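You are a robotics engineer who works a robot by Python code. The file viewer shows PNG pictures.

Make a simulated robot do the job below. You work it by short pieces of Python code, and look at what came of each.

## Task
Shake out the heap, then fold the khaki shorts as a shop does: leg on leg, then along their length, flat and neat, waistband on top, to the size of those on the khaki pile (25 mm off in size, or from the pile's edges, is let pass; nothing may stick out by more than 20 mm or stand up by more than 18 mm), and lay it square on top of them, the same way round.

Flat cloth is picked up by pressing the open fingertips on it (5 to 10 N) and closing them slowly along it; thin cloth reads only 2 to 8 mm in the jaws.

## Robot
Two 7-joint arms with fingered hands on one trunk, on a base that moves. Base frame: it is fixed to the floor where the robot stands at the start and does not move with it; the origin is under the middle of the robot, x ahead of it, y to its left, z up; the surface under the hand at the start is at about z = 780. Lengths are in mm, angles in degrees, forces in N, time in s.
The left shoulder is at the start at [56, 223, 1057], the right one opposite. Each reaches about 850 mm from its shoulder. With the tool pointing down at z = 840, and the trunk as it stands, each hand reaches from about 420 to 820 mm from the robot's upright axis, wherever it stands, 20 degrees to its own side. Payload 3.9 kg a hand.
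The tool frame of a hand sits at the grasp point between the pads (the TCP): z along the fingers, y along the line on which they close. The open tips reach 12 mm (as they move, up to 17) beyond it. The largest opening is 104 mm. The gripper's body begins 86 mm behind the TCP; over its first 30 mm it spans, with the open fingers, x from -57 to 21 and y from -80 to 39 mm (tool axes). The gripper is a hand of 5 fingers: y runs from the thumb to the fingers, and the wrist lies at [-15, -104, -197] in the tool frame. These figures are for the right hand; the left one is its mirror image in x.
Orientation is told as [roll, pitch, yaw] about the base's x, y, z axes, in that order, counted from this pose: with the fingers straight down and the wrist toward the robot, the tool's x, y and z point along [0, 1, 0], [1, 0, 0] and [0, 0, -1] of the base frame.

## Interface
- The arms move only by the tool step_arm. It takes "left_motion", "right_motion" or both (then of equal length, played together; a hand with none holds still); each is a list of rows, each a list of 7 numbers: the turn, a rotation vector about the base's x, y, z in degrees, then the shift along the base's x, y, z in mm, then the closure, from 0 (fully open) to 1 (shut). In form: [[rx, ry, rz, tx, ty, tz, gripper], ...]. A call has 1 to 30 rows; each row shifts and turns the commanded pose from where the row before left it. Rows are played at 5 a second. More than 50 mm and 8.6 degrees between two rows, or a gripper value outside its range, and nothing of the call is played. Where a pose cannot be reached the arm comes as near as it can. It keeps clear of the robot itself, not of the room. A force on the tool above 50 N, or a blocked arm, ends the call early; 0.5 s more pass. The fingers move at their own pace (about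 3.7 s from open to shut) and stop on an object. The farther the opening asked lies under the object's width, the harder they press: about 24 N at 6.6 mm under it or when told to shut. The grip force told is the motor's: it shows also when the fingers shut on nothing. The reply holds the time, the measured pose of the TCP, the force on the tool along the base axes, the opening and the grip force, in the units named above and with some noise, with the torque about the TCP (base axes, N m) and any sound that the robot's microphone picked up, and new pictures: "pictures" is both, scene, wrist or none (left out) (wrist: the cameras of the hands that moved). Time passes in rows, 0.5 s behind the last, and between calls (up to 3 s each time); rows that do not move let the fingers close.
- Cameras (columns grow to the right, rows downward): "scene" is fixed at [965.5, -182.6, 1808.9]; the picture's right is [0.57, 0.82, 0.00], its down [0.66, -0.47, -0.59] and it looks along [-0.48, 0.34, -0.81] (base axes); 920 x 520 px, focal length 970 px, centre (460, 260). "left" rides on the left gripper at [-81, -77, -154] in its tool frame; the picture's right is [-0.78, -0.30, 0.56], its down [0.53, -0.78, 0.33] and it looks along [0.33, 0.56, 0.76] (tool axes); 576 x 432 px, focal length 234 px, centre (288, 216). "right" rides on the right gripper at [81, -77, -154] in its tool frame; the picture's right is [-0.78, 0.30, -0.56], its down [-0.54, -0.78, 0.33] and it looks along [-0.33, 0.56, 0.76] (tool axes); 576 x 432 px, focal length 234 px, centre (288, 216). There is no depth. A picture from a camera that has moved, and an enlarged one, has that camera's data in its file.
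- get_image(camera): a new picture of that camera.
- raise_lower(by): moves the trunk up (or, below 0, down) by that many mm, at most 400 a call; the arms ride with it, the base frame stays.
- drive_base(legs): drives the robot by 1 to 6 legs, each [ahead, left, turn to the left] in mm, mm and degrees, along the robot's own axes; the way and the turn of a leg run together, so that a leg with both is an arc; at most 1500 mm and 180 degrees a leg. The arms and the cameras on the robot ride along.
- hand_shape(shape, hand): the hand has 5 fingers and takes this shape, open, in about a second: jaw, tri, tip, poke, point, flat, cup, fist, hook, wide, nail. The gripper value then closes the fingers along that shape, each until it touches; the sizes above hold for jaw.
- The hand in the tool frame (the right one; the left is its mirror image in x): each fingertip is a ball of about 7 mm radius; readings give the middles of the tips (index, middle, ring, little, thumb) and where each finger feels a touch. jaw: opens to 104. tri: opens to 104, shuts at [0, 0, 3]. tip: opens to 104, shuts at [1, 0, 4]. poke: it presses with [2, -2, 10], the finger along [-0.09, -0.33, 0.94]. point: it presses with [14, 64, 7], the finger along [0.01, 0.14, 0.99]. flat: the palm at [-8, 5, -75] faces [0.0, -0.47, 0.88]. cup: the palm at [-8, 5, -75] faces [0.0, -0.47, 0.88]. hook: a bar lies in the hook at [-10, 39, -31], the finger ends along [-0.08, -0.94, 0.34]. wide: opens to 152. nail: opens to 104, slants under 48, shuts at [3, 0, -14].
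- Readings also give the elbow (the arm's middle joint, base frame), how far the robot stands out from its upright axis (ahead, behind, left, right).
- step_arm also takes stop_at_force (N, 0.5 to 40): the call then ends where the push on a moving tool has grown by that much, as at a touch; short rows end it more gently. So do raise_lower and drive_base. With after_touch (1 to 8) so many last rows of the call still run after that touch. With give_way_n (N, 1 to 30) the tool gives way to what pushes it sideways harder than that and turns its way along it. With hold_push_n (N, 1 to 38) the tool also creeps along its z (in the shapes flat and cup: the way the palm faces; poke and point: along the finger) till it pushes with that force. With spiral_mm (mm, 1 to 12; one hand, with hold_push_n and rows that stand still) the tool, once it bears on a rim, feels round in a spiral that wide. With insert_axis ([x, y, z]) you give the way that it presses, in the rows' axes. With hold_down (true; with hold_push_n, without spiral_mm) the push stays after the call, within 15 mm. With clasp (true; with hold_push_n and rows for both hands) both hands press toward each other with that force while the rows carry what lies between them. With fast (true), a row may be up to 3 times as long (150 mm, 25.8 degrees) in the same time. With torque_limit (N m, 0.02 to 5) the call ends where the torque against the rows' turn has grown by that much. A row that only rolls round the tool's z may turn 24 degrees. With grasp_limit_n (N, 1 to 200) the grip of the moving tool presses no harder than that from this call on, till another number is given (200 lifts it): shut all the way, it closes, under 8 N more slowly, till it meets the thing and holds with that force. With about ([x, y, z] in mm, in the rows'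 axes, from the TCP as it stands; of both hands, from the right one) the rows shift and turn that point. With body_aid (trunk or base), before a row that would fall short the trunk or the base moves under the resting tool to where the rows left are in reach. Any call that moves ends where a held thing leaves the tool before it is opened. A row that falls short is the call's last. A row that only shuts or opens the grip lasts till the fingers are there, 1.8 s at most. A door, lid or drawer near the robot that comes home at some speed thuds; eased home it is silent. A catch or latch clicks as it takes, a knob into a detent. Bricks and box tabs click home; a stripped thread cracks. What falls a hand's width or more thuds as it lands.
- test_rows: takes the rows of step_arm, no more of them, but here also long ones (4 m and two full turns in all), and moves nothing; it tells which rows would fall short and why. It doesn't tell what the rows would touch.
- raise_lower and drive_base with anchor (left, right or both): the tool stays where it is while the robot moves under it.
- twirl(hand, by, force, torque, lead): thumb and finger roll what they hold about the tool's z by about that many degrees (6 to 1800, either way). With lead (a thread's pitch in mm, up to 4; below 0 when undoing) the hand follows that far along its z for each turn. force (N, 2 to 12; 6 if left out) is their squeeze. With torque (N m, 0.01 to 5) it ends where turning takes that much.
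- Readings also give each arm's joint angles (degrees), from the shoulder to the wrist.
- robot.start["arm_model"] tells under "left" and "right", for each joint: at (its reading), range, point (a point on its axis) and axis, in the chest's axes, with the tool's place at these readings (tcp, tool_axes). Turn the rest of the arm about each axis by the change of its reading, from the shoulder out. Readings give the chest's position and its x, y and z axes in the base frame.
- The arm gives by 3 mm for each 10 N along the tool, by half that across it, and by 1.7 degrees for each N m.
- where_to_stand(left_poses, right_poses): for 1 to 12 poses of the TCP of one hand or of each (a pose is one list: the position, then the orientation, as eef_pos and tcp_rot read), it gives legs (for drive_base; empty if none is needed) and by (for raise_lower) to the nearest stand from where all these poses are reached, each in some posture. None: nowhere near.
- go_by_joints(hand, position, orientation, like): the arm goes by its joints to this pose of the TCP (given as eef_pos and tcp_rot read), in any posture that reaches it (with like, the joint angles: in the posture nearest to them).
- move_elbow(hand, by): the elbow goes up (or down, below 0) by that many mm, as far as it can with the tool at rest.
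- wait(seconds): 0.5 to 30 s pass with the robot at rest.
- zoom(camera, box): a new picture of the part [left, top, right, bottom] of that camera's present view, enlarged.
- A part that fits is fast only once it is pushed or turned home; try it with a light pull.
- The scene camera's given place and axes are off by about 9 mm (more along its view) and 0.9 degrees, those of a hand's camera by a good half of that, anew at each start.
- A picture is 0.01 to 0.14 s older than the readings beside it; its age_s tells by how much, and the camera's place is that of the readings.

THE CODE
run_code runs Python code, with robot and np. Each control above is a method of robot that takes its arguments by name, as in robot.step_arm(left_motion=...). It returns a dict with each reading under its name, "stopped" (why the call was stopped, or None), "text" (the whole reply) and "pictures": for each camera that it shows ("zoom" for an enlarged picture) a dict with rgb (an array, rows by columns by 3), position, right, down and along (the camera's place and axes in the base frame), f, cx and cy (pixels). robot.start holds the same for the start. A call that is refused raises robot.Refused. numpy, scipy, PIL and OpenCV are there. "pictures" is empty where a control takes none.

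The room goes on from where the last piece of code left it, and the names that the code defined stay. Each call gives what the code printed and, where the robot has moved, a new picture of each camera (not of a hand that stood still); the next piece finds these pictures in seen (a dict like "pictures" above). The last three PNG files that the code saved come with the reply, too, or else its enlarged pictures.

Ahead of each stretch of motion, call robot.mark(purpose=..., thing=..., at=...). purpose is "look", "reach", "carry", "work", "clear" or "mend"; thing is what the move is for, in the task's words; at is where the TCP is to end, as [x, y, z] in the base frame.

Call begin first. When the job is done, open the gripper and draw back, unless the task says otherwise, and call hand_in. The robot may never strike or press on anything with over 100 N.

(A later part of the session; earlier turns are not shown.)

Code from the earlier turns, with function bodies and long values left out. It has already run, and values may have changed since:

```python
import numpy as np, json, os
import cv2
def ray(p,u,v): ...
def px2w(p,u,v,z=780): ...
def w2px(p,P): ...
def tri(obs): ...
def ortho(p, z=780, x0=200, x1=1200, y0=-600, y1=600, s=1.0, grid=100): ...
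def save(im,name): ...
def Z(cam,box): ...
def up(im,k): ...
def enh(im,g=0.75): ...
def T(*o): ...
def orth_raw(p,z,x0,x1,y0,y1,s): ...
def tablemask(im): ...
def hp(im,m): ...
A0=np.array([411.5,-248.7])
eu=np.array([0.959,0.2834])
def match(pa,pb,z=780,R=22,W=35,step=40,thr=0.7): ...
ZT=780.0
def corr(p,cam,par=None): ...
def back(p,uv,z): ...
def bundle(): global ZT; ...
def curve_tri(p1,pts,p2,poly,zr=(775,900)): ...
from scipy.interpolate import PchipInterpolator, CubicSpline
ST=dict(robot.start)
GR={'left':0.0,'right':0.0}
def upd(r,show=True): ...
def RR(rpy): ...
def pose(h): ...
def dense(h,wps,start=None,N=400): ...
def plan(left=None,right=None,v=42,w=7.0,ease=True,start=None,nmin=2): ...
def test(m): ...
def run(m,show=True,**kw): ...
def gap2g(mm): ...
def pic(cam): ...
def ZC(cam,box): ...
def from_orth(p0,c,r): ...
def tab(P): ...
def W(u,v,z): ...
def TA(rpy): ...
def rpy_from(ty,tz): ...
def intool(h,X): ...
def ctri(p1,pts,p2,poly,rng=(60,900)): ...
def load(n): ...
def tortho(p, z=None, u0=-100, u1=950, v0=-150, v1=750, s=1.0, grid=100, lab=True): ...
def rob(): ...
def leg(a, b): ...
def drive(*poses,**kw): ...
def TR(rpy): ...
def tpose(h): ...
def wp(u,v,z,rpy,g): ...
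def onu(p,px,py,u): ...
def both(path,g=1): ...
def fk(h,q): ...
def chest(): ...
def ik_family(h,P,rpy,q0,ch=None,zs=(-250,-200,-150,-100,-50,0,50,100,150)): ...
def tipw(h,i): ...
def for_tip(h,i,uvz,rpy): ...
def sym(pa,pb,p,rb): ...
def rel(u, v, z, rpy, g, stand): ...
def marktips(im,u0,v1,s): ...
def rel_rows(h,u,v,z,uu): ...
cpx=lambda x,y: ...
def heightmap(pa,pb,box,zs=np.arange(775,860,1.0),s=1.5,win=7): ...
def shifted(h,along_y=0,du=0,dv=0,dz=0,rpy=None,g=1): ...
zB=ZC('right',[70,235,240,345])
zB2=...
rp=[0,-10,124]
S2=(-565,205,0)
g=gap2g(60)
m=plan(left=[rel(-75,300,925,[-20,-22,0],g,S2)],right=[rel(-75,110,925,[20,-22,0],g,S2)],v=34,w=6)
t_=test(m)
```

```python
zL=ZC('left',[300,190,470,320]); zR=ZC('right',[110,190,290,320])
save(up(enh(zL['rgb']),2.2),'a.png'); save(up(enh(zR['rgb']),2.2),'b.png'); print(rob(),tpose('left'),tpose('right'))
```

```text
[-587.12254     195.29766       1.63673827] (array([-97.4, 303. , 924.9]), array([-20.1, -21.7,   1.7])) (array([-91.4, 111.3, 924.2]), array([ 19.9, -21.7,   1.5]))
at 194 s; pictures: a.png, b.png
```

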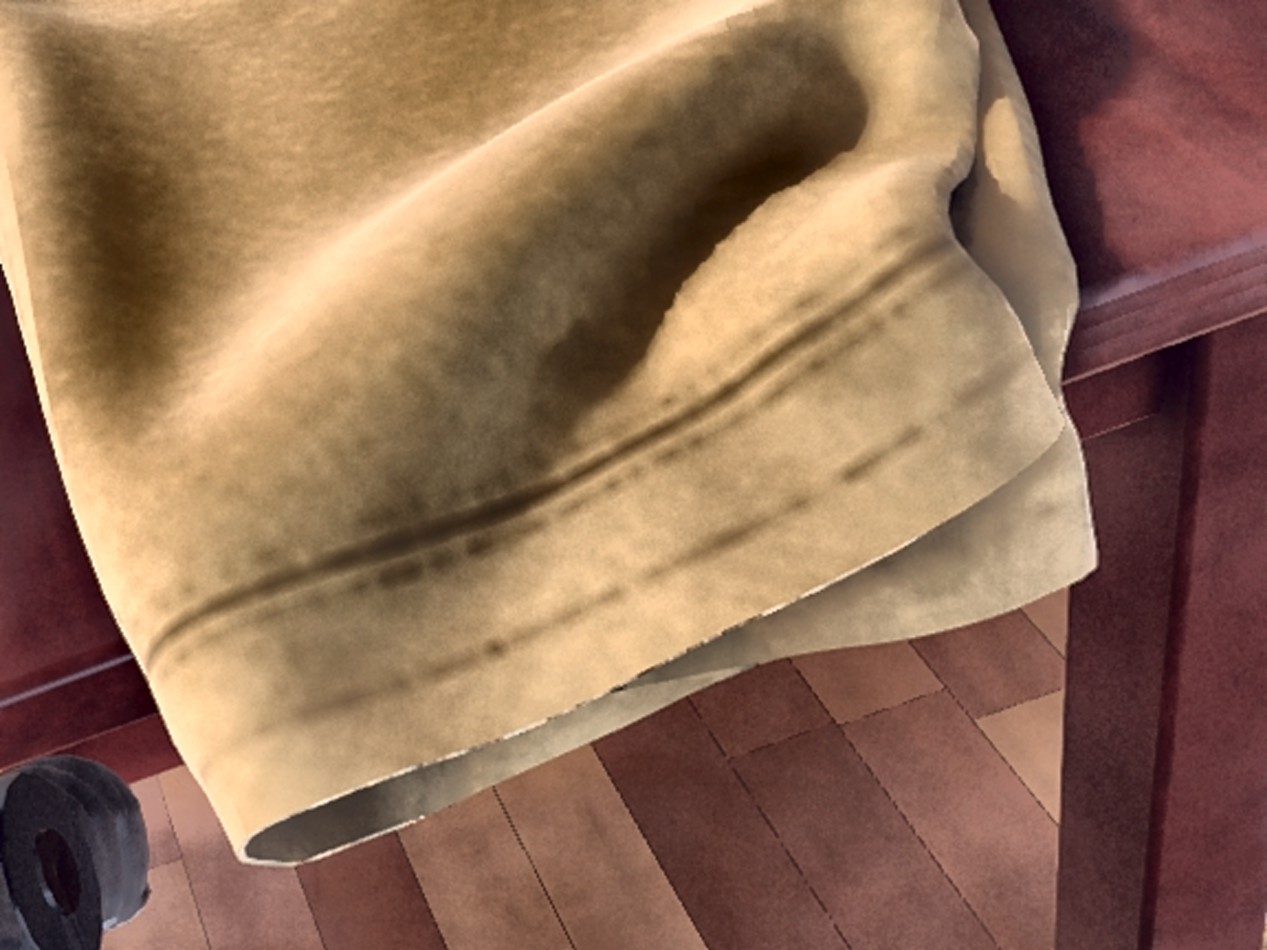

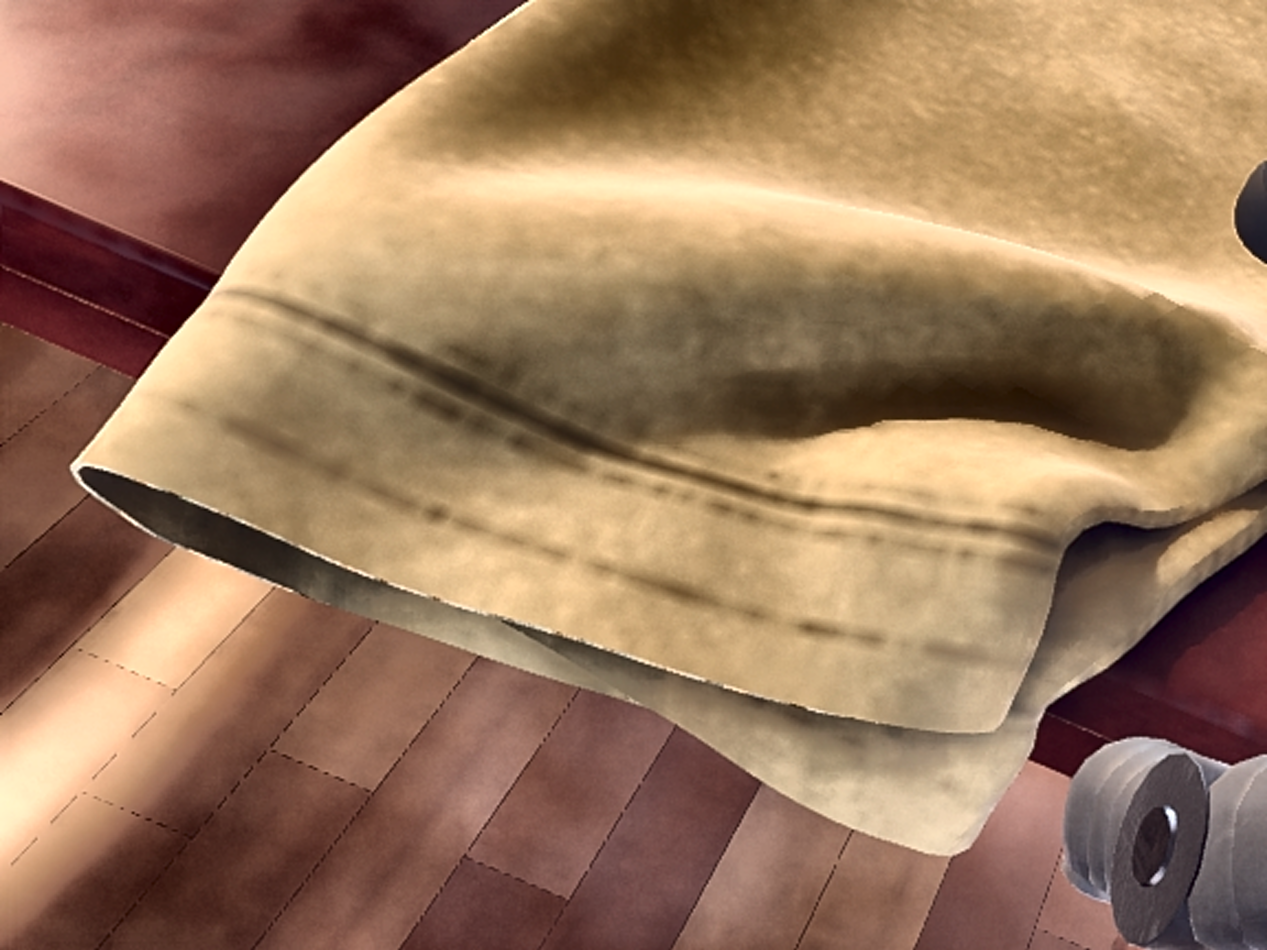

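```python
def TT(pa,pb,items,k=2.2):
    out={}
    for n,a,b in items:
        X,res=tri([(pa,a[0]/k,a[1]/k),(pb,b[0]/k,b[1]/k)]); out[n]=tab(X); print(n,tab(X).round(),res)
    return out
_=TT(zL,zR,[('centre fold edge',(243,858),(73,468)),('upper corner',(1065,425),(997,732)),('lower corner',(1097,568),(958,853)),('layer cross',(612,690),(500,620)),('stitch dot',(495,648),(437,512)),('upper band base',(953,238),(1062,545)),('band base centre',(150,660),(222,292))])
edgeR=np.array([(500,620),(640,703),(700,742),(830,820),(920,850),(958,853)])/2.2
for P,e in ctri(zL,np.array([(760,663),(850,645),(950,627),(1030,603)])/2.2,zR,edgeR,(150,400)): print('lower edge',tab(P).round(),round(e,1))
edgeU=np.array([(73,468),(180,495),(380,580),(560,637),(700,680),(850,718),(950,732),(997,732)])/2.2
for P,e in ctri(zL,np.array([(330,800),(500,740),(770,612),(900,548),(1000,485)])/2.2,zR,edgeU,(150,400)): print('upper edge',tab(P).round(),round(e,1))
print('table edge',tab(px2w(zL,0,705/2.2,ZT)).round(1),tab(px2w(zL,1267/2.2,237/2.2,ZT)).round(1),tab(px2w(zR,0,190/2.2,ZT)).round(1))
PLn=pic('left'); PRn=pic('right')
Hm,Q=heightmap(PLn,PRn,(-60,260,20,330),zs=np.arange(760,840,1.0),win=7)
print('    ',' '.join('%4d'%u for u in range(-40,250,15)))
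for v in range(300,30,-20): print('%4d'%v,' '.join(('%4d'%Hm[int((330-v)*1.5),int((u+60)*1.5)] if Q[int((330-v)*1.5),int((u+60)*1.5)]>.5 else '   .') for u in range(-40,250,15)))
```

```text
centre fold edge [-58. 292. 778.] [array([-1.1, -2.7]), array([-1.6,  2.4])]
upper corner [-27. 122. 769.] [array([-0.7, -1. ]), array([-0.4,  1. ])]
lower corner [-33. 118. 732.] [array([-1.5, -2.4]), array([-1. ,  2.4])]
layer cross [-43. 218. 763.] [array([-0.4, -0.9]), array([-0.4,  0.8])]
stitch dot [-37. 235. 779.] [array([-0.3, -0.7]), array([-0.4,  0.7])]
upper band base [ -0. 125. 797.] [array([-0.4, -0.8]), array([-0.3,  0.7])]
band base centre [-16. 296. 785.] [array([-1.3, -3.3]), array([-1.8,  3.1])]
lower edge [-34. 186. 741.] 0.1
lower edge [-38. 170. 742.] 0.2
lower edge [-35. 149. 732.] 0.0
lower edge [-51. 145. 757.] 1.8
upper edge [-62. 274. 790.] 0.1
upper edge [-99. 251. 846.] 0.1
upper edge [-53. 192. 784.] 0.2
upper edge [-53. 169. 788.] 0.1
upper edge [-43. 144. 780.] 0.2
table edge [-12.4 326.7 781.2] [-13.6  73.3 781.2] [ -9.5 346.5 781.2]
      -40  -25  -10    5   20   35   50   65   80   95  110  125  140  155  170  185  200  215  230  245
 300  781  783  786  791  794  796  797  797  797  797  795  794  792  791  792  792  792  793  797    .
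 280  763  768  782  771  764  800  799  798  799  800  800  802    .    .    .    .  802    .    .  793
 260  785  796  797  807  806  800  795  793  792  792  793  793  794  795  796  798  797  793  792  793
 240  781  788  794  806  808  807  799  792  789  788  787  787  788  791  790    .  789  802  788  792
 220  781  786  788  770  811  810  804  796  790  787  787  787  787  785    .  787  828    .  790  791
 200  781  784  786  792  805  811    .  800  794  788  787  786  785  788  787  786  787  784  787  806
 180  779  782  788  789  788    .  811  806  796  797  786  786  787  786  787  787  789  786  813  805
 160  780  783  795  796  794  792  788  811  803  792  787  787  787  788  789  788  790  787  789  807
 140  772  786  798  800  799  796  790  810  805  793  787  786  789  787  787  786  785  791    .  788
 120    .  828  791  797  797  792  791  817  807  796  788  774  803  801    .    .    .    .    .  810
 100    .    .  782  783  784  788  797  804  804  798    .    .    .    .    .  830    .    .    .  762
  80    .    .  783  780  784  785  787  788  793  790    .  839  836  832    .    .  837    .    .    .
  60    .    .    .    .  832  782  780  788  786  790  790  800  798    .    .    .    .  784  763  765
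  40    .    .    .    .  830    .    .    .    .    .  789  800  797  794  791  789  826  823  819    .
at 194 s; pictures: none, as the robot has not moved
```

```python
rp=[0,8,22]; g=GR['right']
def ft(uvz,rp_): return (for_tip('right',0,uvz,rp_),TR(rp_),g)
Rw=[ft((70,180,868),[6,-2,16]),ft((116,198,825),rp),ft((108,194,799),rp),ft((50,171,798.5),rp),ft((-12,148,799),rp),ft((-45,136,815),[4,0,18]),wp(-95,112,835,[22,-38,0],g)]
pl_,rl_=pose('left')
Lw=[wp(-100,335,925,[-20,-22,0],g)]*5+[wp(-100,325,905,[-20,-27,0],g),wp(-105,300,835,[-22,-42,0],g)]
m=plan(left=Lw,right=Rw,v=27,w=6.5); t_=test(m); print(len(m['right_motion']),t_)
robot.mark(purpose='work',thing='smooth the waistband of the khaki shorts',at=W(-95,112,835).round().tolist())
if 'every row is in reach' in t_:
    r=run(m); zL=ZC('left',[290,150,500,330]); zR=ZC('right',[90,150,300,330])
    save(up(enh(zL['rgb']),2.2),'a.png'); save(up(enh(zR['rgb']),2.2),'b.png')
```

```text
23 {'every row is in reach': ''}
t 199.2 stopped: None
  left [225.9, 8.3, 834.8] [-22.1, -41.9, 16.6] F [-0.3, 1.4, 0.6] gap 58.3 grip 0.0
  right [288.4, -169.3, 835.6] [22.2, -37.8, 16.4] F [0.7, -0.5, 0.5] gap 59.7 grip 0.0
   left joints allow a turn about the tool's z of : [320.0, -90.0]
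   right joints allow a turn about the tool's z of : [80.0, -320.0]
at 199 s; pictures: scene, right, left, a.png, b.png
```

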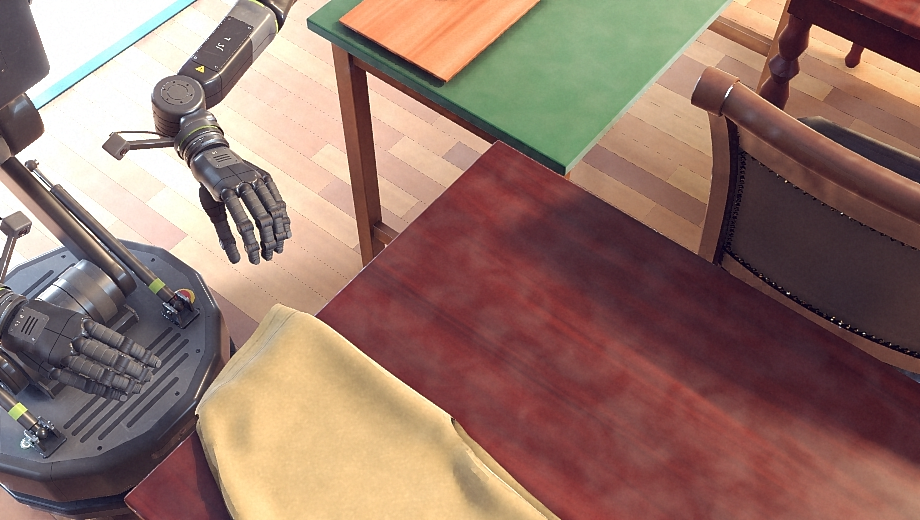

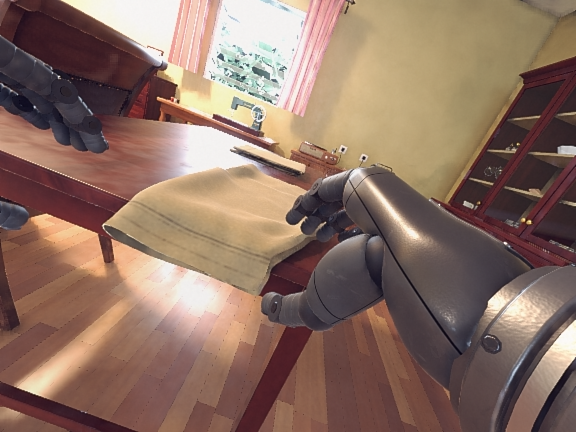

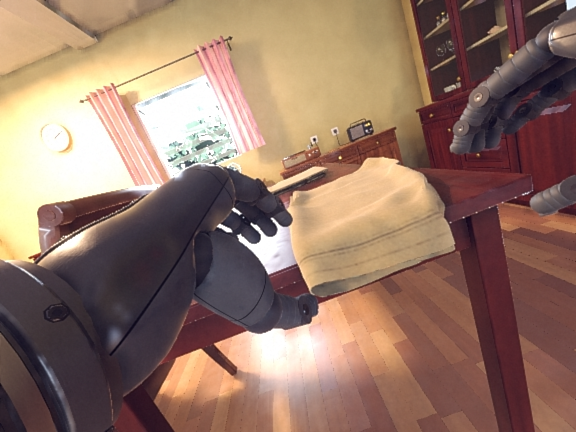

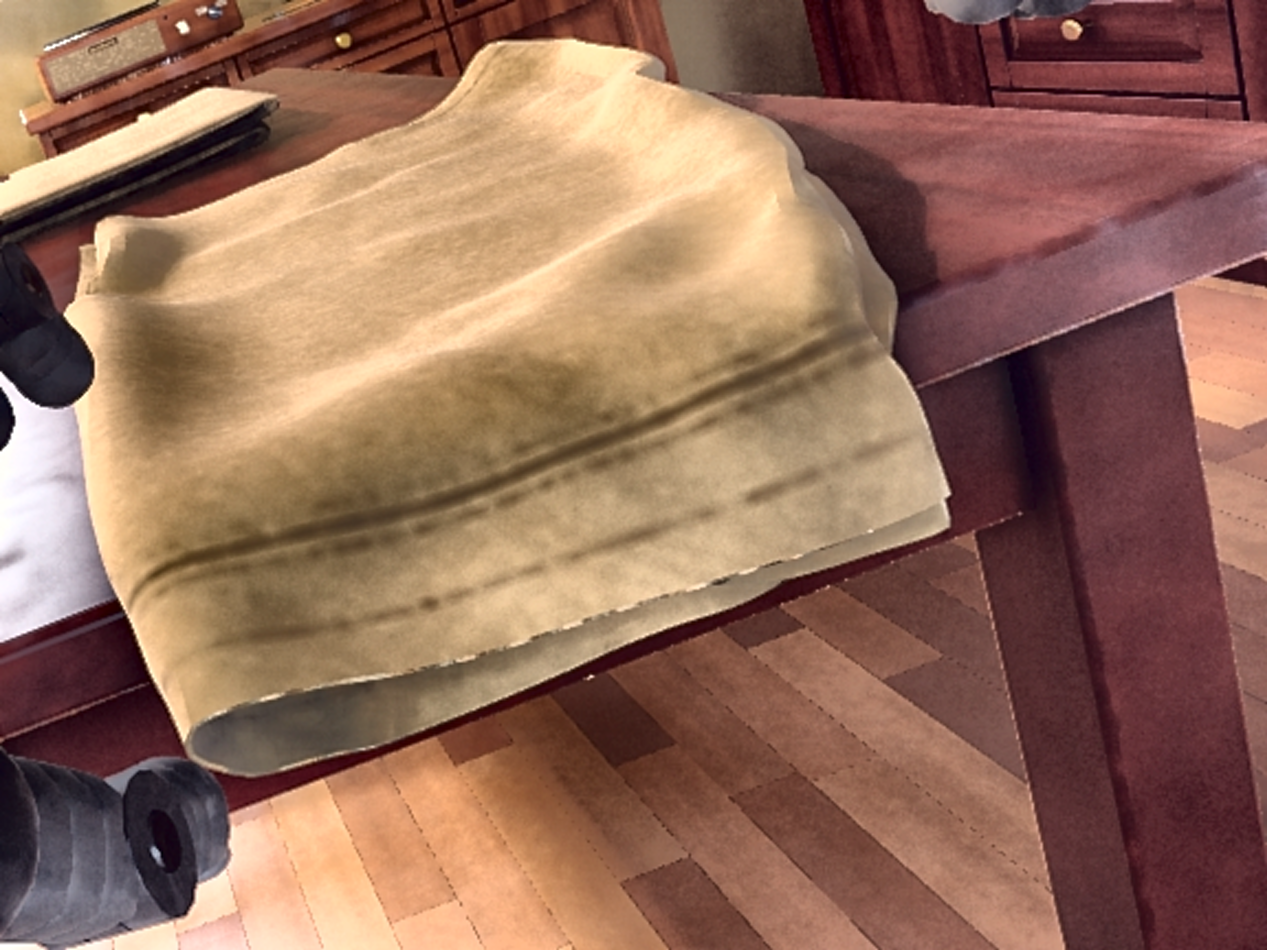

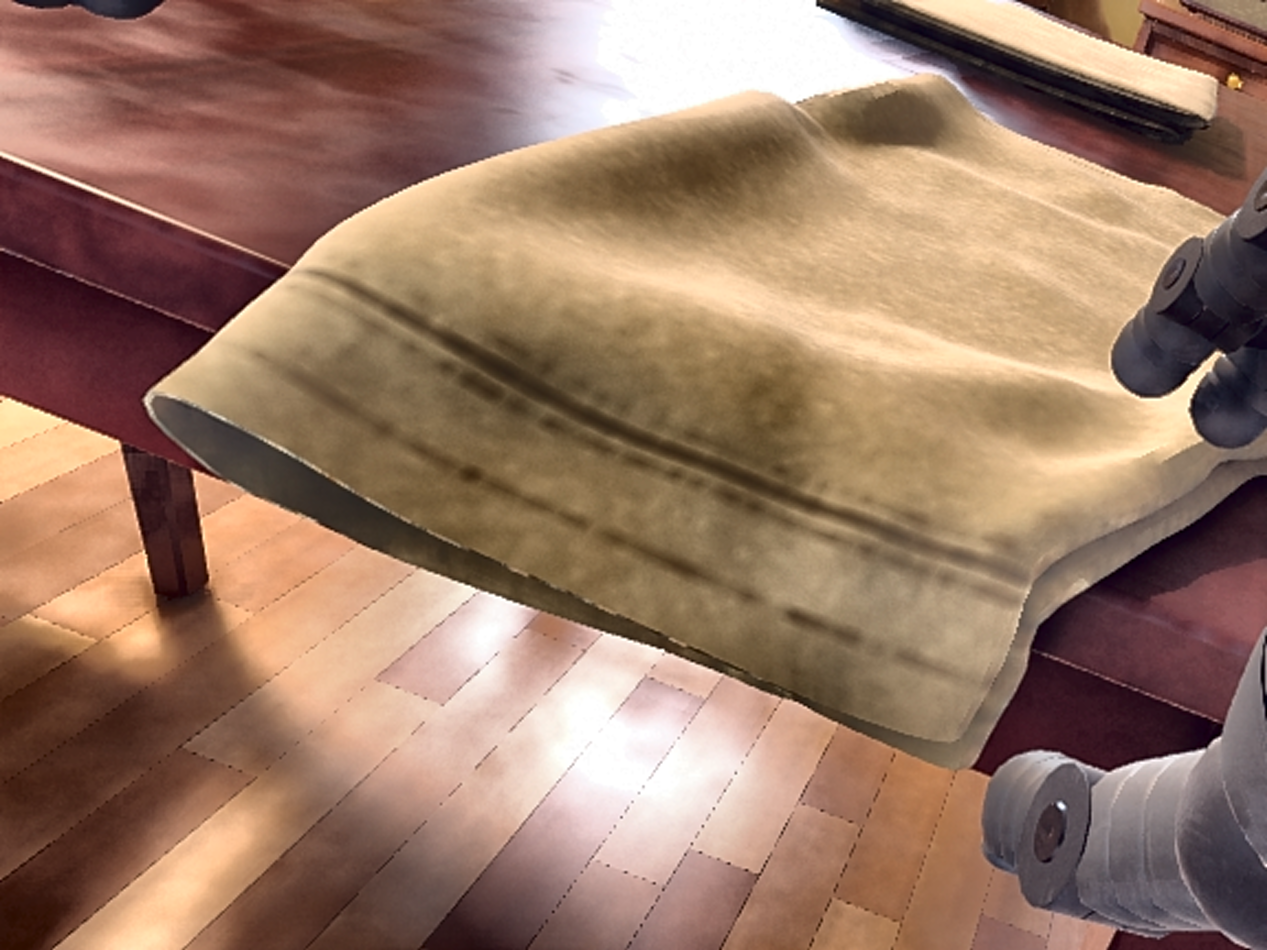

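```python
_=TT(zL,zR,[('centre fold edge',(186,745),(147,400)),('upper corner',(950,495),(958,740)),('lower corner',(950,528),(972,768)),('stitch dot',(430,603),(468,472)),('upper band base',(862,330),(1030,582)),('band base centre',(130,600),(298,272))])
lowR=np.array([(147,400),(165,435),(215,475),(320,522),(470,587),(660,645),(790,700),(900,750),(972,768)])/2.2
for P,e in ctri(zL,np.array([(215,768),(255,775),(330,760),(450,715),(600,660),(780,585),(870,555)])/2.2,zR,lowR,(150,400)): print('lower edge',tab(P).round(),round(e,1))
print('table edge',tab(px2w(zL,50/2.2,628/2.2,ZT)).round(1),tab(px2w(zR,100/2.2,195/2.2,ZT)).round(1),tab(px2w(pic('left'),531,175,ZT)).round(1))
def onu2(p,px,py,u):
    o,d=ray(p,px,py); t=(u-(o[:2]-A0)@eu)/(d[:2]@eu); return tab(o+t*d).round(1)
print('top underside',onu2(zL,1000/2.2,355/2.2,-11),onu2(zR,100/2.2,288/2.2,-11))
print(ST['left_joint angles'],ST['right_joint angles'])
```

```text
centre fold edge [-54. 296. 766.] [array([-0.5, -0.9]), array([-0.4,  0.9])]
upper corner [-35. 122. 744.] [array([-1.3, -1.5]), array([-0.5,  1.8])]
lower corner [-24. 116. 729.] [array([-1.8, -2.1]), array([-0.6,  2.5])]
stitch dot [-41. 238. 768.] [array([-0.4, -0.6]), array([-0.2,  0.7])]
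upper band base [-16. 120. 778.] [array([0.2, 0.3]), array([ 0.1, -0.3])]
band base centre [-14. 298. 782.] [array([-0.9, -1.7]), array([-0.6,  1.9])]
lower edge [-49. 293. 754.] 0.1
lower edge [-37. 286. 742.] 0.1
lower edge [-23. 268. 728.] 0.2
lower edge [-31. 240. 734.] 0.2
lower edge [  9. 191. 705.] 0.1
lower edge [-22. 155. 728.] 0.1
lower edge [-25. 135. 729.] 0.0
table edge [-13.7 317.9 781.2] [-11.1 347.2 781.2] [-19.4   6.4 781.2]
top underside [-11.   86.5 756.6] [-11.  345.3 758.4]
[52.2, 53.6, -75.2, 134.2, -25.2, -58.0, 99.7] [42.6, 49.4, -61.0, 134.9, -16.1, -60.3, 88.2]
at 199 s; pictures: none, as the robot has not moved
```

```python
RPL=[-24,-65,0]; RPR=[24,-65,0]; VL=273; VR=141
def by_thumb(u,v,z,rp,gap):
    return (W(u,v,z)-TA(TR(rp))@np.array([0,-(gap/2+7.3),2.5]),TR(rp),gap2g(gap))
Lw=[by_thumb(-85,VL+8,725,[-23,-58,0],96),by_thumb(-55,VL,707,RPL,104),by_thumb(-6,VL,708,RPL,104)]
Rw=[by_thumb(-85,VR-8,725,[23,-58,0],96),by_thumb(-55,VR,707,RPR,104),by_thumb(-4,VR,708,RPR,104)]
m=plan(left=Lw,right=Rw,v=18,w=4)
for k in m: m[k]=[r_[:6]+[0.0] for r_ in m[k]]
t_=test(m); print(len(m['left_motion']),t_)
robot.mark(purpose='reach',thing='waistband of the khaki shorts',at=Rw[-1][0].round().tolist())
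if 'every row is in reach' in t_:
    r=run(m); print([tab(tipw(h,i)).round().tolist() for h in('left','right') for i in(4,0,2)])
```

```text
11 {'every row is in reach': ''}
t 201.9 stopped: None
  left [350.5, 18.6, 762.9] [-23.7, -65.3, 16.1] F [-0.7, 2.1, 0.7] gap 98.0 grip 0.1
  right [390.3, -108.4, 762.2] [24.1, -65.2, 16.2] F [1.6, 0.5, 0.8] gap 96.5 grip 0.0
   left joints allow a turn about the tool's z of : [150.0, -190.0]
   right joints allow a turn about the tool's z of : [130.0, -150.0]
[[-6.0, 273.0, 709.0], [42.0, 266.0, 815.0], [52.0, 298.0, 812.0], [-4.0, 141.0, 708.0], [44.0, 148.0, 816.0], [56.0, 115.0, 812.0]]
at 202 s; pictures: scene, right, left
```

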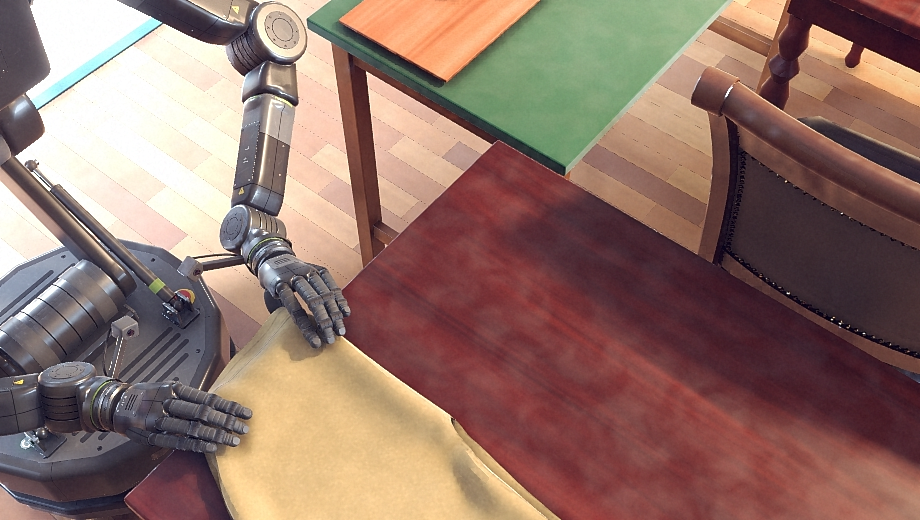

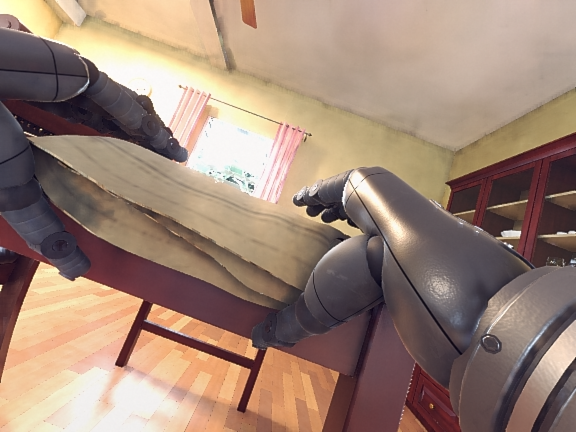

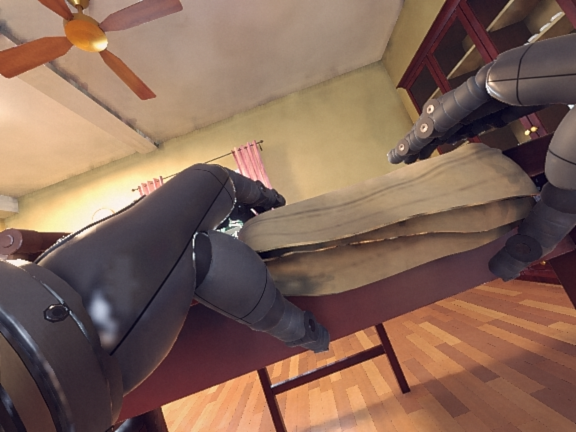

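```python
path=np.array([(-5,708,102),(-10,720,90),(-25,732,70),(-37,749,42),(-43,767,0)],float)
tk=np.r_[0,np.cumsum(-np.diff(path[:,2]))]; f=PchipInterpolator(tk,path); pts=f(np.linspace(0,tk[-1],20)[1:])
m={}
for h,v,rp in(('left',VL,RPL),('right',VR,RPR)):
    p,r_=pose(h); rows=[]
    for u,z,gap in pts:
        q=by_thumb(u,v,z,rp,max(gap,0)); rows.append([0,0,0,*(q[0]-p).tolist(),q[2]]); p=q[0]
    m[h+'_motion']=rows+[[0,0,0,0,0,0,1.0]]
t_=test(m); print(t_)
robot.mark(purpose='work',thing='pinch the waistband of the khaki shorts',at=p.round().tolist())
if 'every row is in reach' in t_:
    r=run(m); print(tpose('left'),tpose('right'))
    save(np.hstack([up(enh(Z('left',[220,170,420,330])['rgb']),1.6),up(enh(Z('right',[170,170,370,330])['rgb']),1.6)]),'a.png')
```

```text
{'every row is in reach': ''}
t 208.5 stopped: None
  left [293.8, 2.5, 774.8] [-23.6, -65.3, 16.0] F [-0.1, 2.0, 1.2] gap 7.8 grip 23.3
  right [331.3, -127.0, 775.1] [24.0, -65.2, 16.2] F [1.3, 1.2, 1.3] gap 3.1 grip 24.2
   left joints allow a turn about the tool's z of : [290.0, -170.0]
   right joints allow a turn about the tool's z of : [120.0, -290.0]
(array([-41.7, 274.3, 774.8]), array([-23.6, -65.3,  -0.5])) (array([-42.4, 139.4, 775.1]), array([ 24. , -65.2,  -0.3]))
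at 209 s; pictures: scene, right, left, a.png
```

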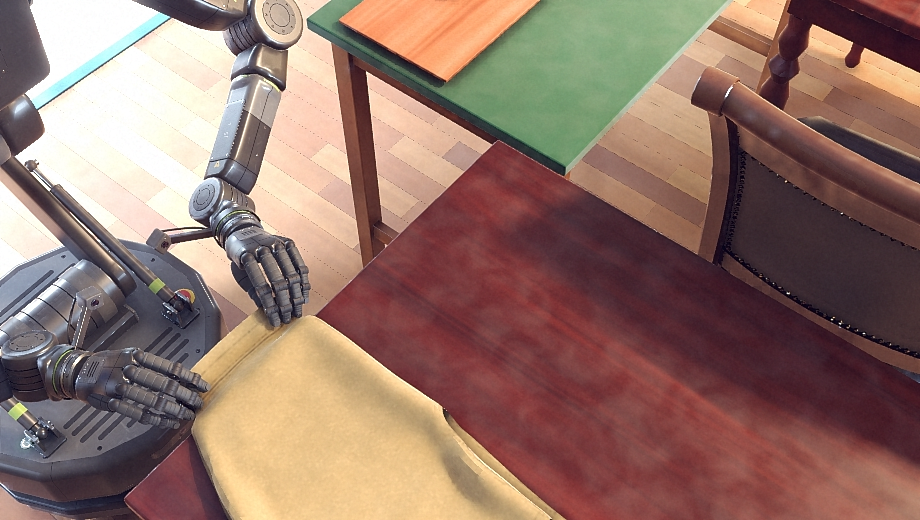

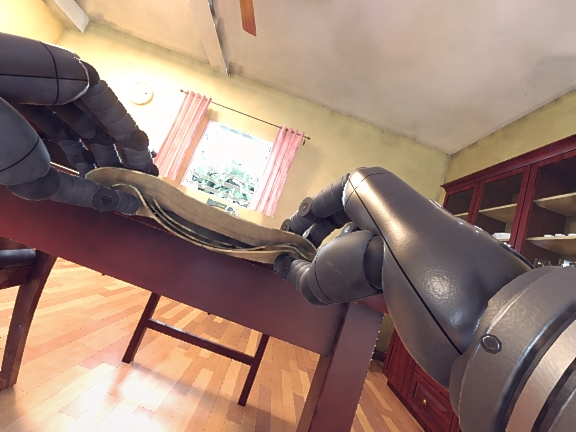

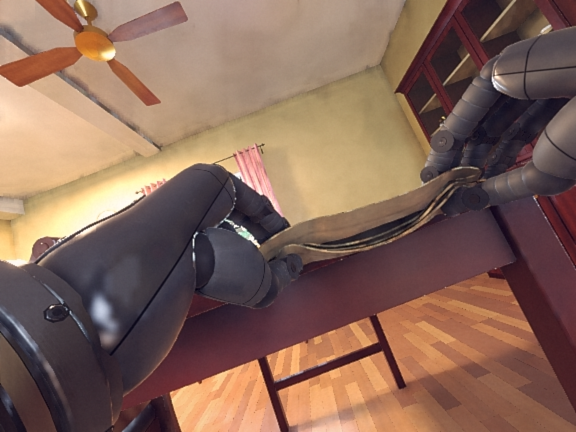

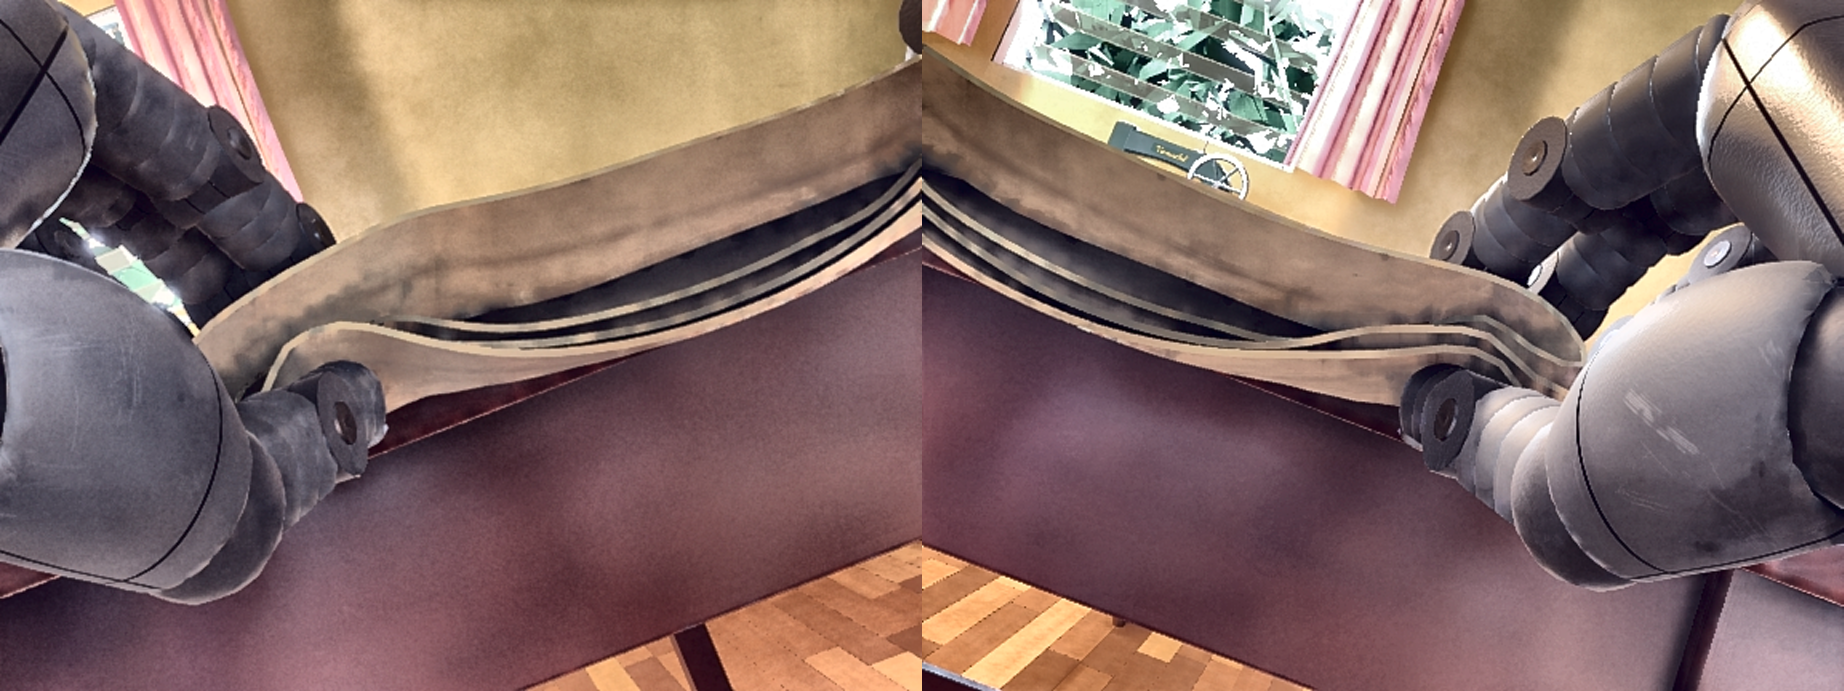

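```python
zL=ZC('left',[220,170,520,330]); zR=ZC('right',[70,150,370,330]); sc=pic('scene')
print('band edge (scene)',[tab(px2w(sc,*q,792)).round() for q in((192,370),(255,312))],'crotch',tab(px2w(sc,444,409,800)).round())
def two(path,vl=274,vr=139,roll=24,g=1): return dict(left=[wp(u,vl,z,[-roll,p,0],g) for u,z,p in path],right=[wp(u,vr,z,[roll,p,0],g) for u,z,p in path])
m=plan(**two([(-85,815,-55),(-130,910,-38),(-150,1030,-18)]),v=26,w=5); t_=test(m); print(len(m['left_motion']),t_)
robot.mark(purpose='work',thing='fold the khaki shorts along their length',at=W(-150,139,1030).round().tolist())
if 'every row is in reach' in t_:
    r=run(m); sc=pic('scene'); save(tortho(sc,790,-150,400,-30,420,2.0,50),'a.png')
```

```text
band edge (scene) [array([-63., 155., 792.]), array([-62., 261., 792.])] crotch [212. 299. 800.]
13 {'left hand would fall short': 'row 8, 9, 10, 11, 12 (row 8: joint 4 at its end (1 is at the shoulder); short by 20.0 mm and 3.0 degrees; another posture of the arm reaches the last pose; with body_aid the robot looks for a place from which the rows are in reach)', 'right hand would fall short': 'row 7, 8, 9, 10, 11, 12, 13 (row 7: joint 4 at its end (1 is at the shoulder); short by 4.0 mm and 1.0 degrees; another posture of the arm reaches the last pose; with body_aid the robot looks for a place from which the rows are in reach)'}
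at 209 s; pictures: scene, 277_zoom.png, 278_zoom.png
```

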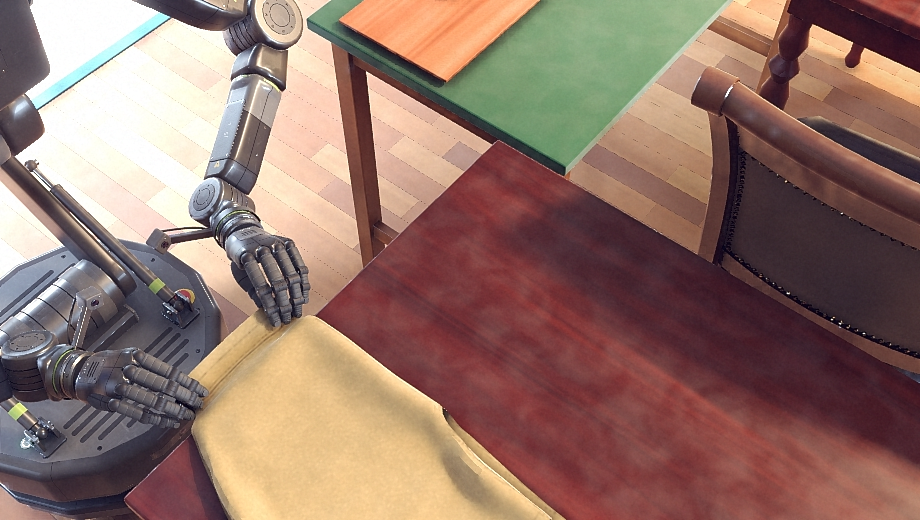

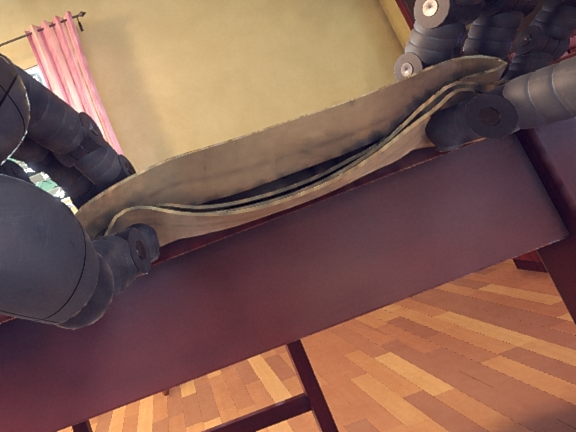

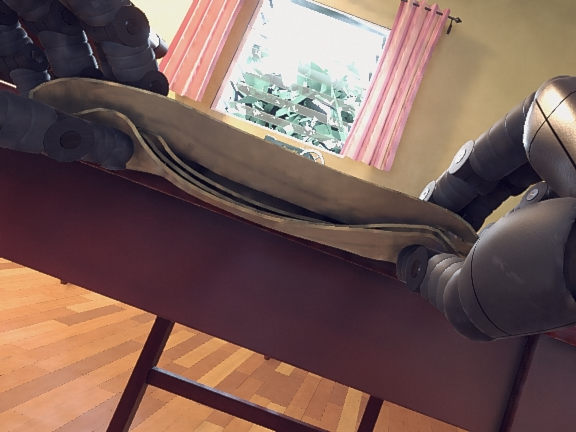

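```python
for path in([(-80,815,-52),(-115,910,-22),(-135,1035,0)],[(-75,815,-52),(-105,910,-25),(-120,1040,-3)],[(-70,815,-52),(-95,910,-28),(-105,1045,-5)]):
    m=plan(**two(path),v=26,w=5.5); t_=test(m); print(path[-1],len(m['left_motion']),{k[:5]:v[:90] for k,v in t_.items()})
    if 'every row is in reach' in t_: break
if 'every row is in reach' in t_:
    robot.mark(purpose='work',thing='fold the khaki shorts along their length',at=W(path[-1][0],139,path[-1][1]).round().tolist())
    r=run(m); print(tpose('left'),tpose('right')); sc=pic('scene'); save(tortho(sc,790,-150,400,-30,420,2.0,50),'a.png')
```

```text
(-135, 1035, 0) 14 {'every': ''}
t 212.6 stopped: None
  left [203.9, -24.1, 1035.0] [-23.9, -0.2, 16.5] F [0.3, -0.5, -0.9] gap 2.4 grip 24.1
  right [242.8, -153.4, 1034.8] [24.1, 0.0, 16.5] F [0.7, -0.2, -1.4] gap 0.0 grip 24.3
   left joints allow a turn about the tool's z of : [230.0, -140.0]
   right joints allow a turn about the tool's z of : [130.0, -230.0]
(array([-135.4,  274.2, 1035. ]), array([-23.9,  -0.2,   0. ])) (array([-134.8,  139.2, 1034.8]), array([24.1,  0. ,  0. ]))
at 213 s; pictures: scene, right, left, a.png
```

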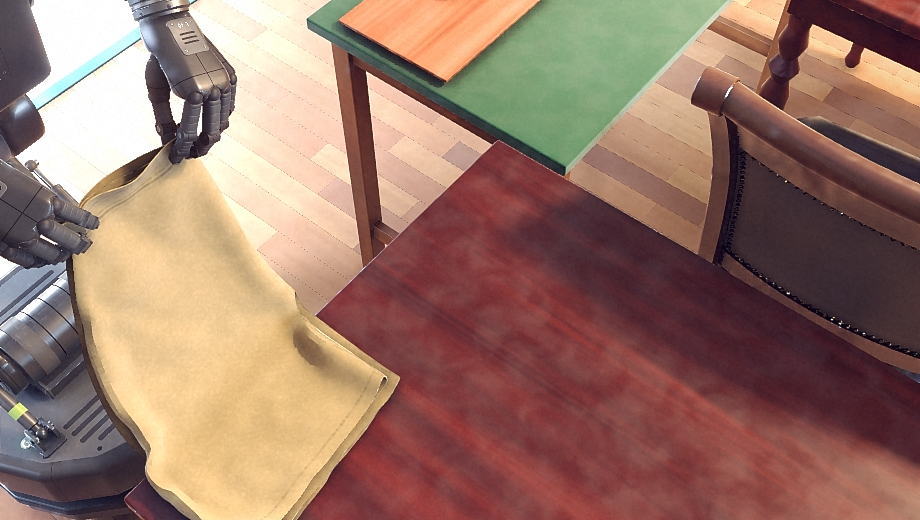

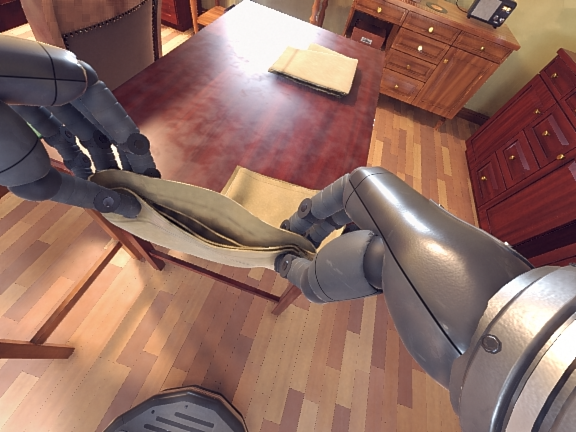

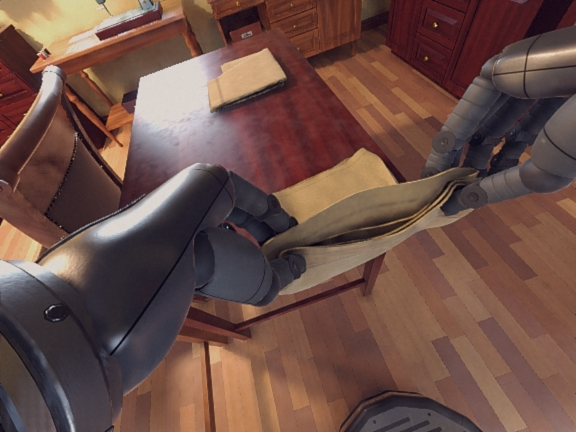

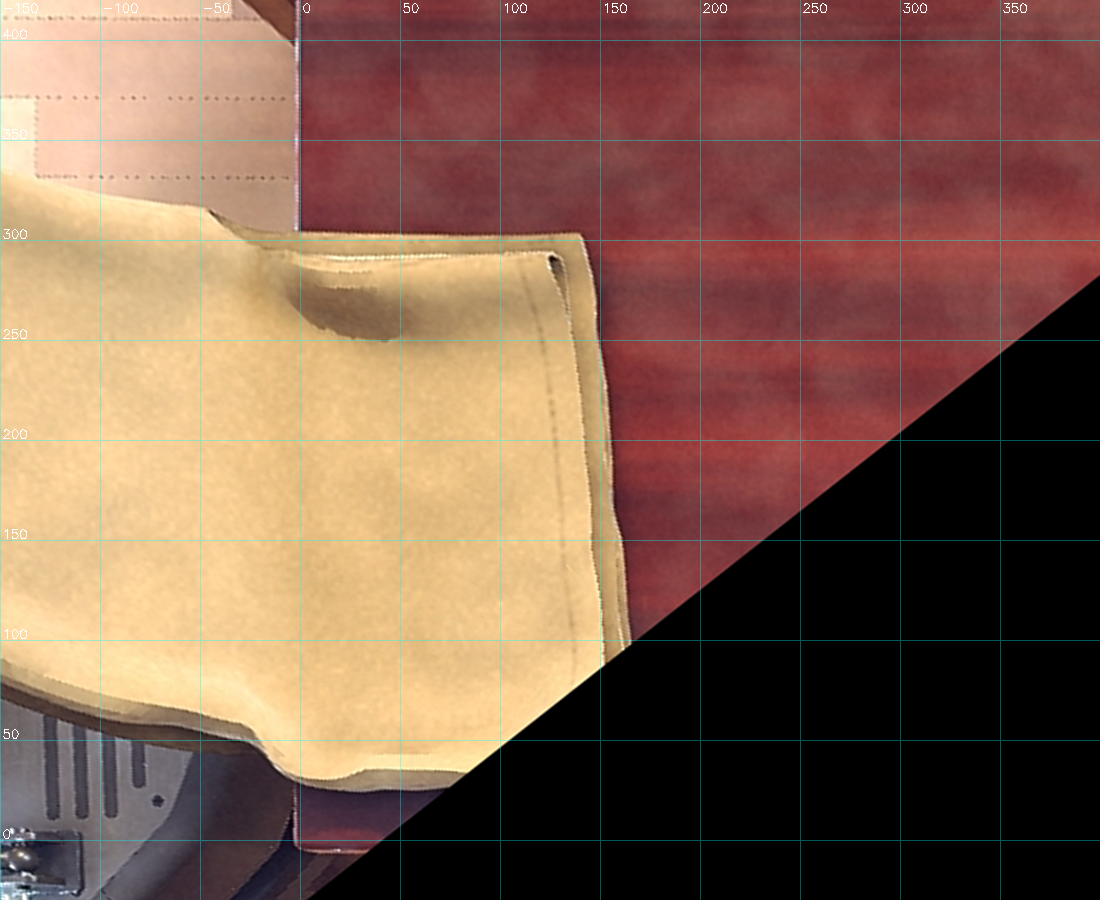

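```python
print(rob(), tpose('left'), tpose('right'))
p=pic('scene')
save(p['rgb'],'s.png') if False else None
print(p.keys())
```

```text
[-587.26424     194.81816       1.63673827] (array([-135.4,  274.2, 1035. ]), array([-23.9,  -0.2,   0. ])) (array([-134.8,  139.2, 1034.8]), array([24.1,  0. ,  0. ]))
dict_keys(['position', 'right', 'down', 'along', 'f', 'cx', 'cy', 'age_s', 'rgb'])
at 213 s; pictures: none, as the robot has not moved
```

```python
ps=pic('scene'); pl=pic('left'); pr=pic('right')
from PIL import Image
Image.fromarray(ps['rgb']).save('s.png')
Image.fromarray(np.hstack([pl['rgb'],pr['rgb']])).save('h.png')
Image.fromarray(tortho(ps,785,-150,450,-50,450,2,50)).save('o.png')
```

```text
at 213 s; pictures: s.png, h.png, o.png
```

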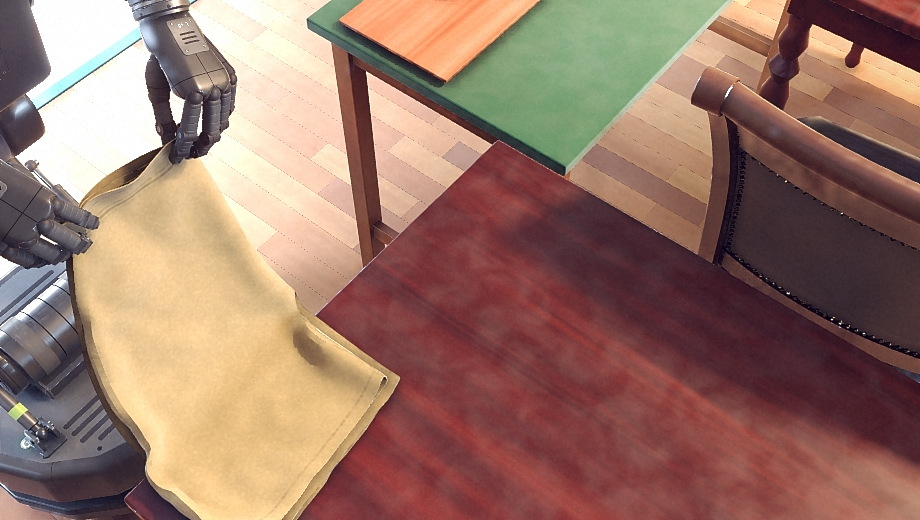

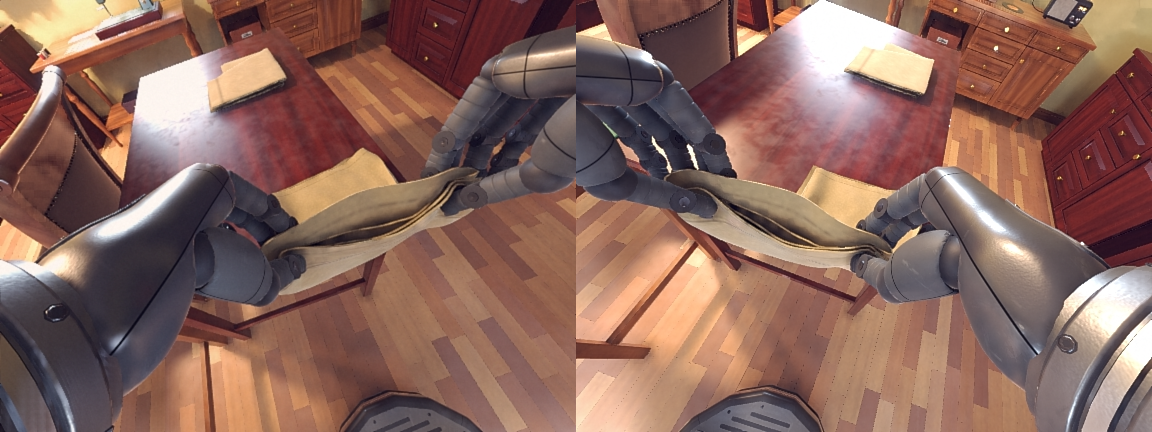

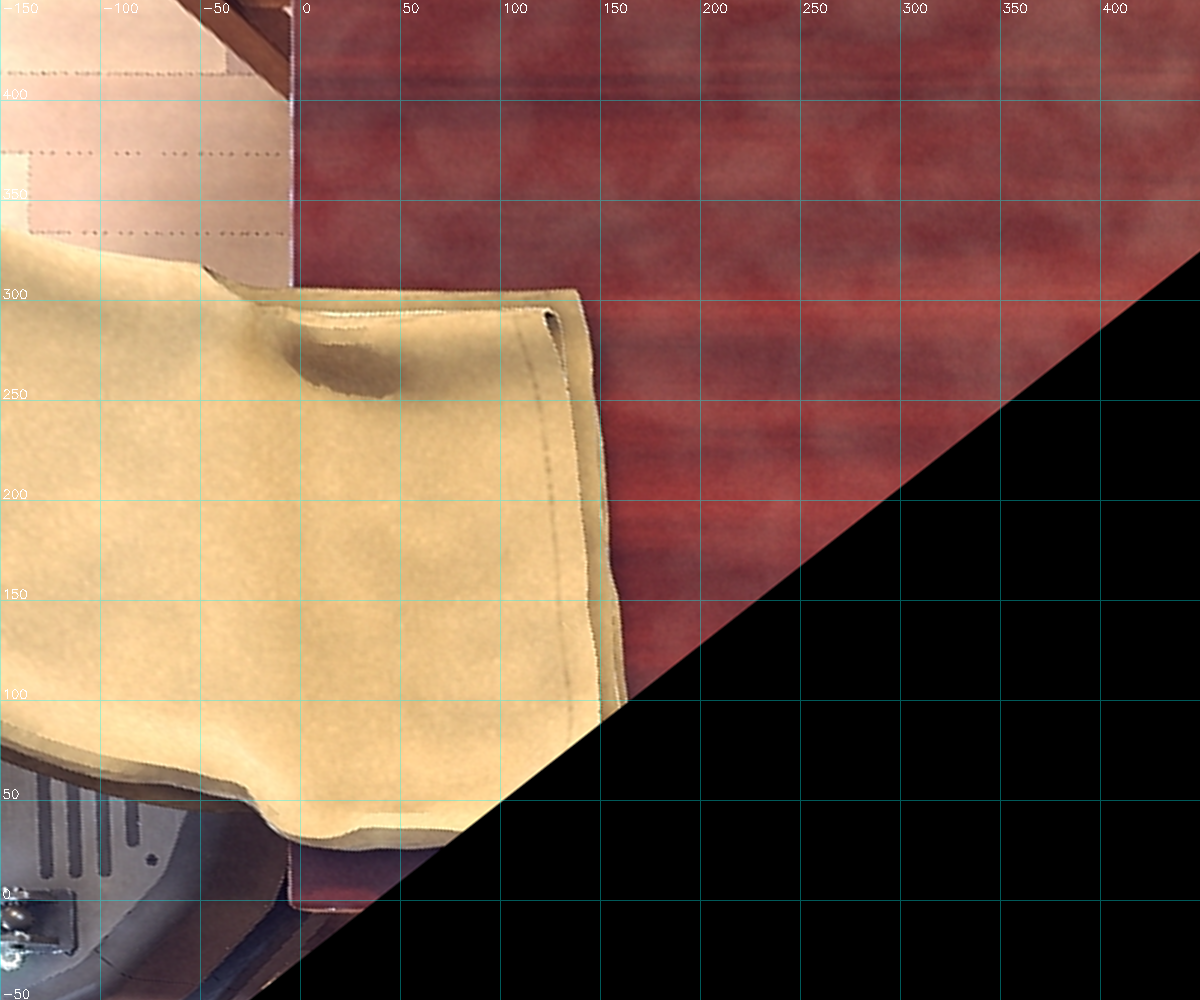

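```python
zl=ZC('left',[195,35,305,118]); zr=ZC('right',[258,30,368,113])
a=tortho(zl,812,520,940,60,420,1.6,50); b=tortho(zr,812,520,940,60,420,1.6,50)
save(np.hstack([a,b]),'o.png')
zl2=ZC('left',[255,135,405,235]); zr2=ZC('right',[205,150,345,250])
a=tortho(zl2,786,-50,250,-30,340,2,50); b=tortho(zr2,786,-50,250,-30,340,2,50)
save(np.hstack([a,b]),'o2.png')
save(np.hstack([cv2.resize(zl['rgb'],(700,528)),cv2.resize(zr['rgb'],(700,528))]),'z.png')
```

```text
at 213 s; pictures: o.png, o2.png, z.png
```

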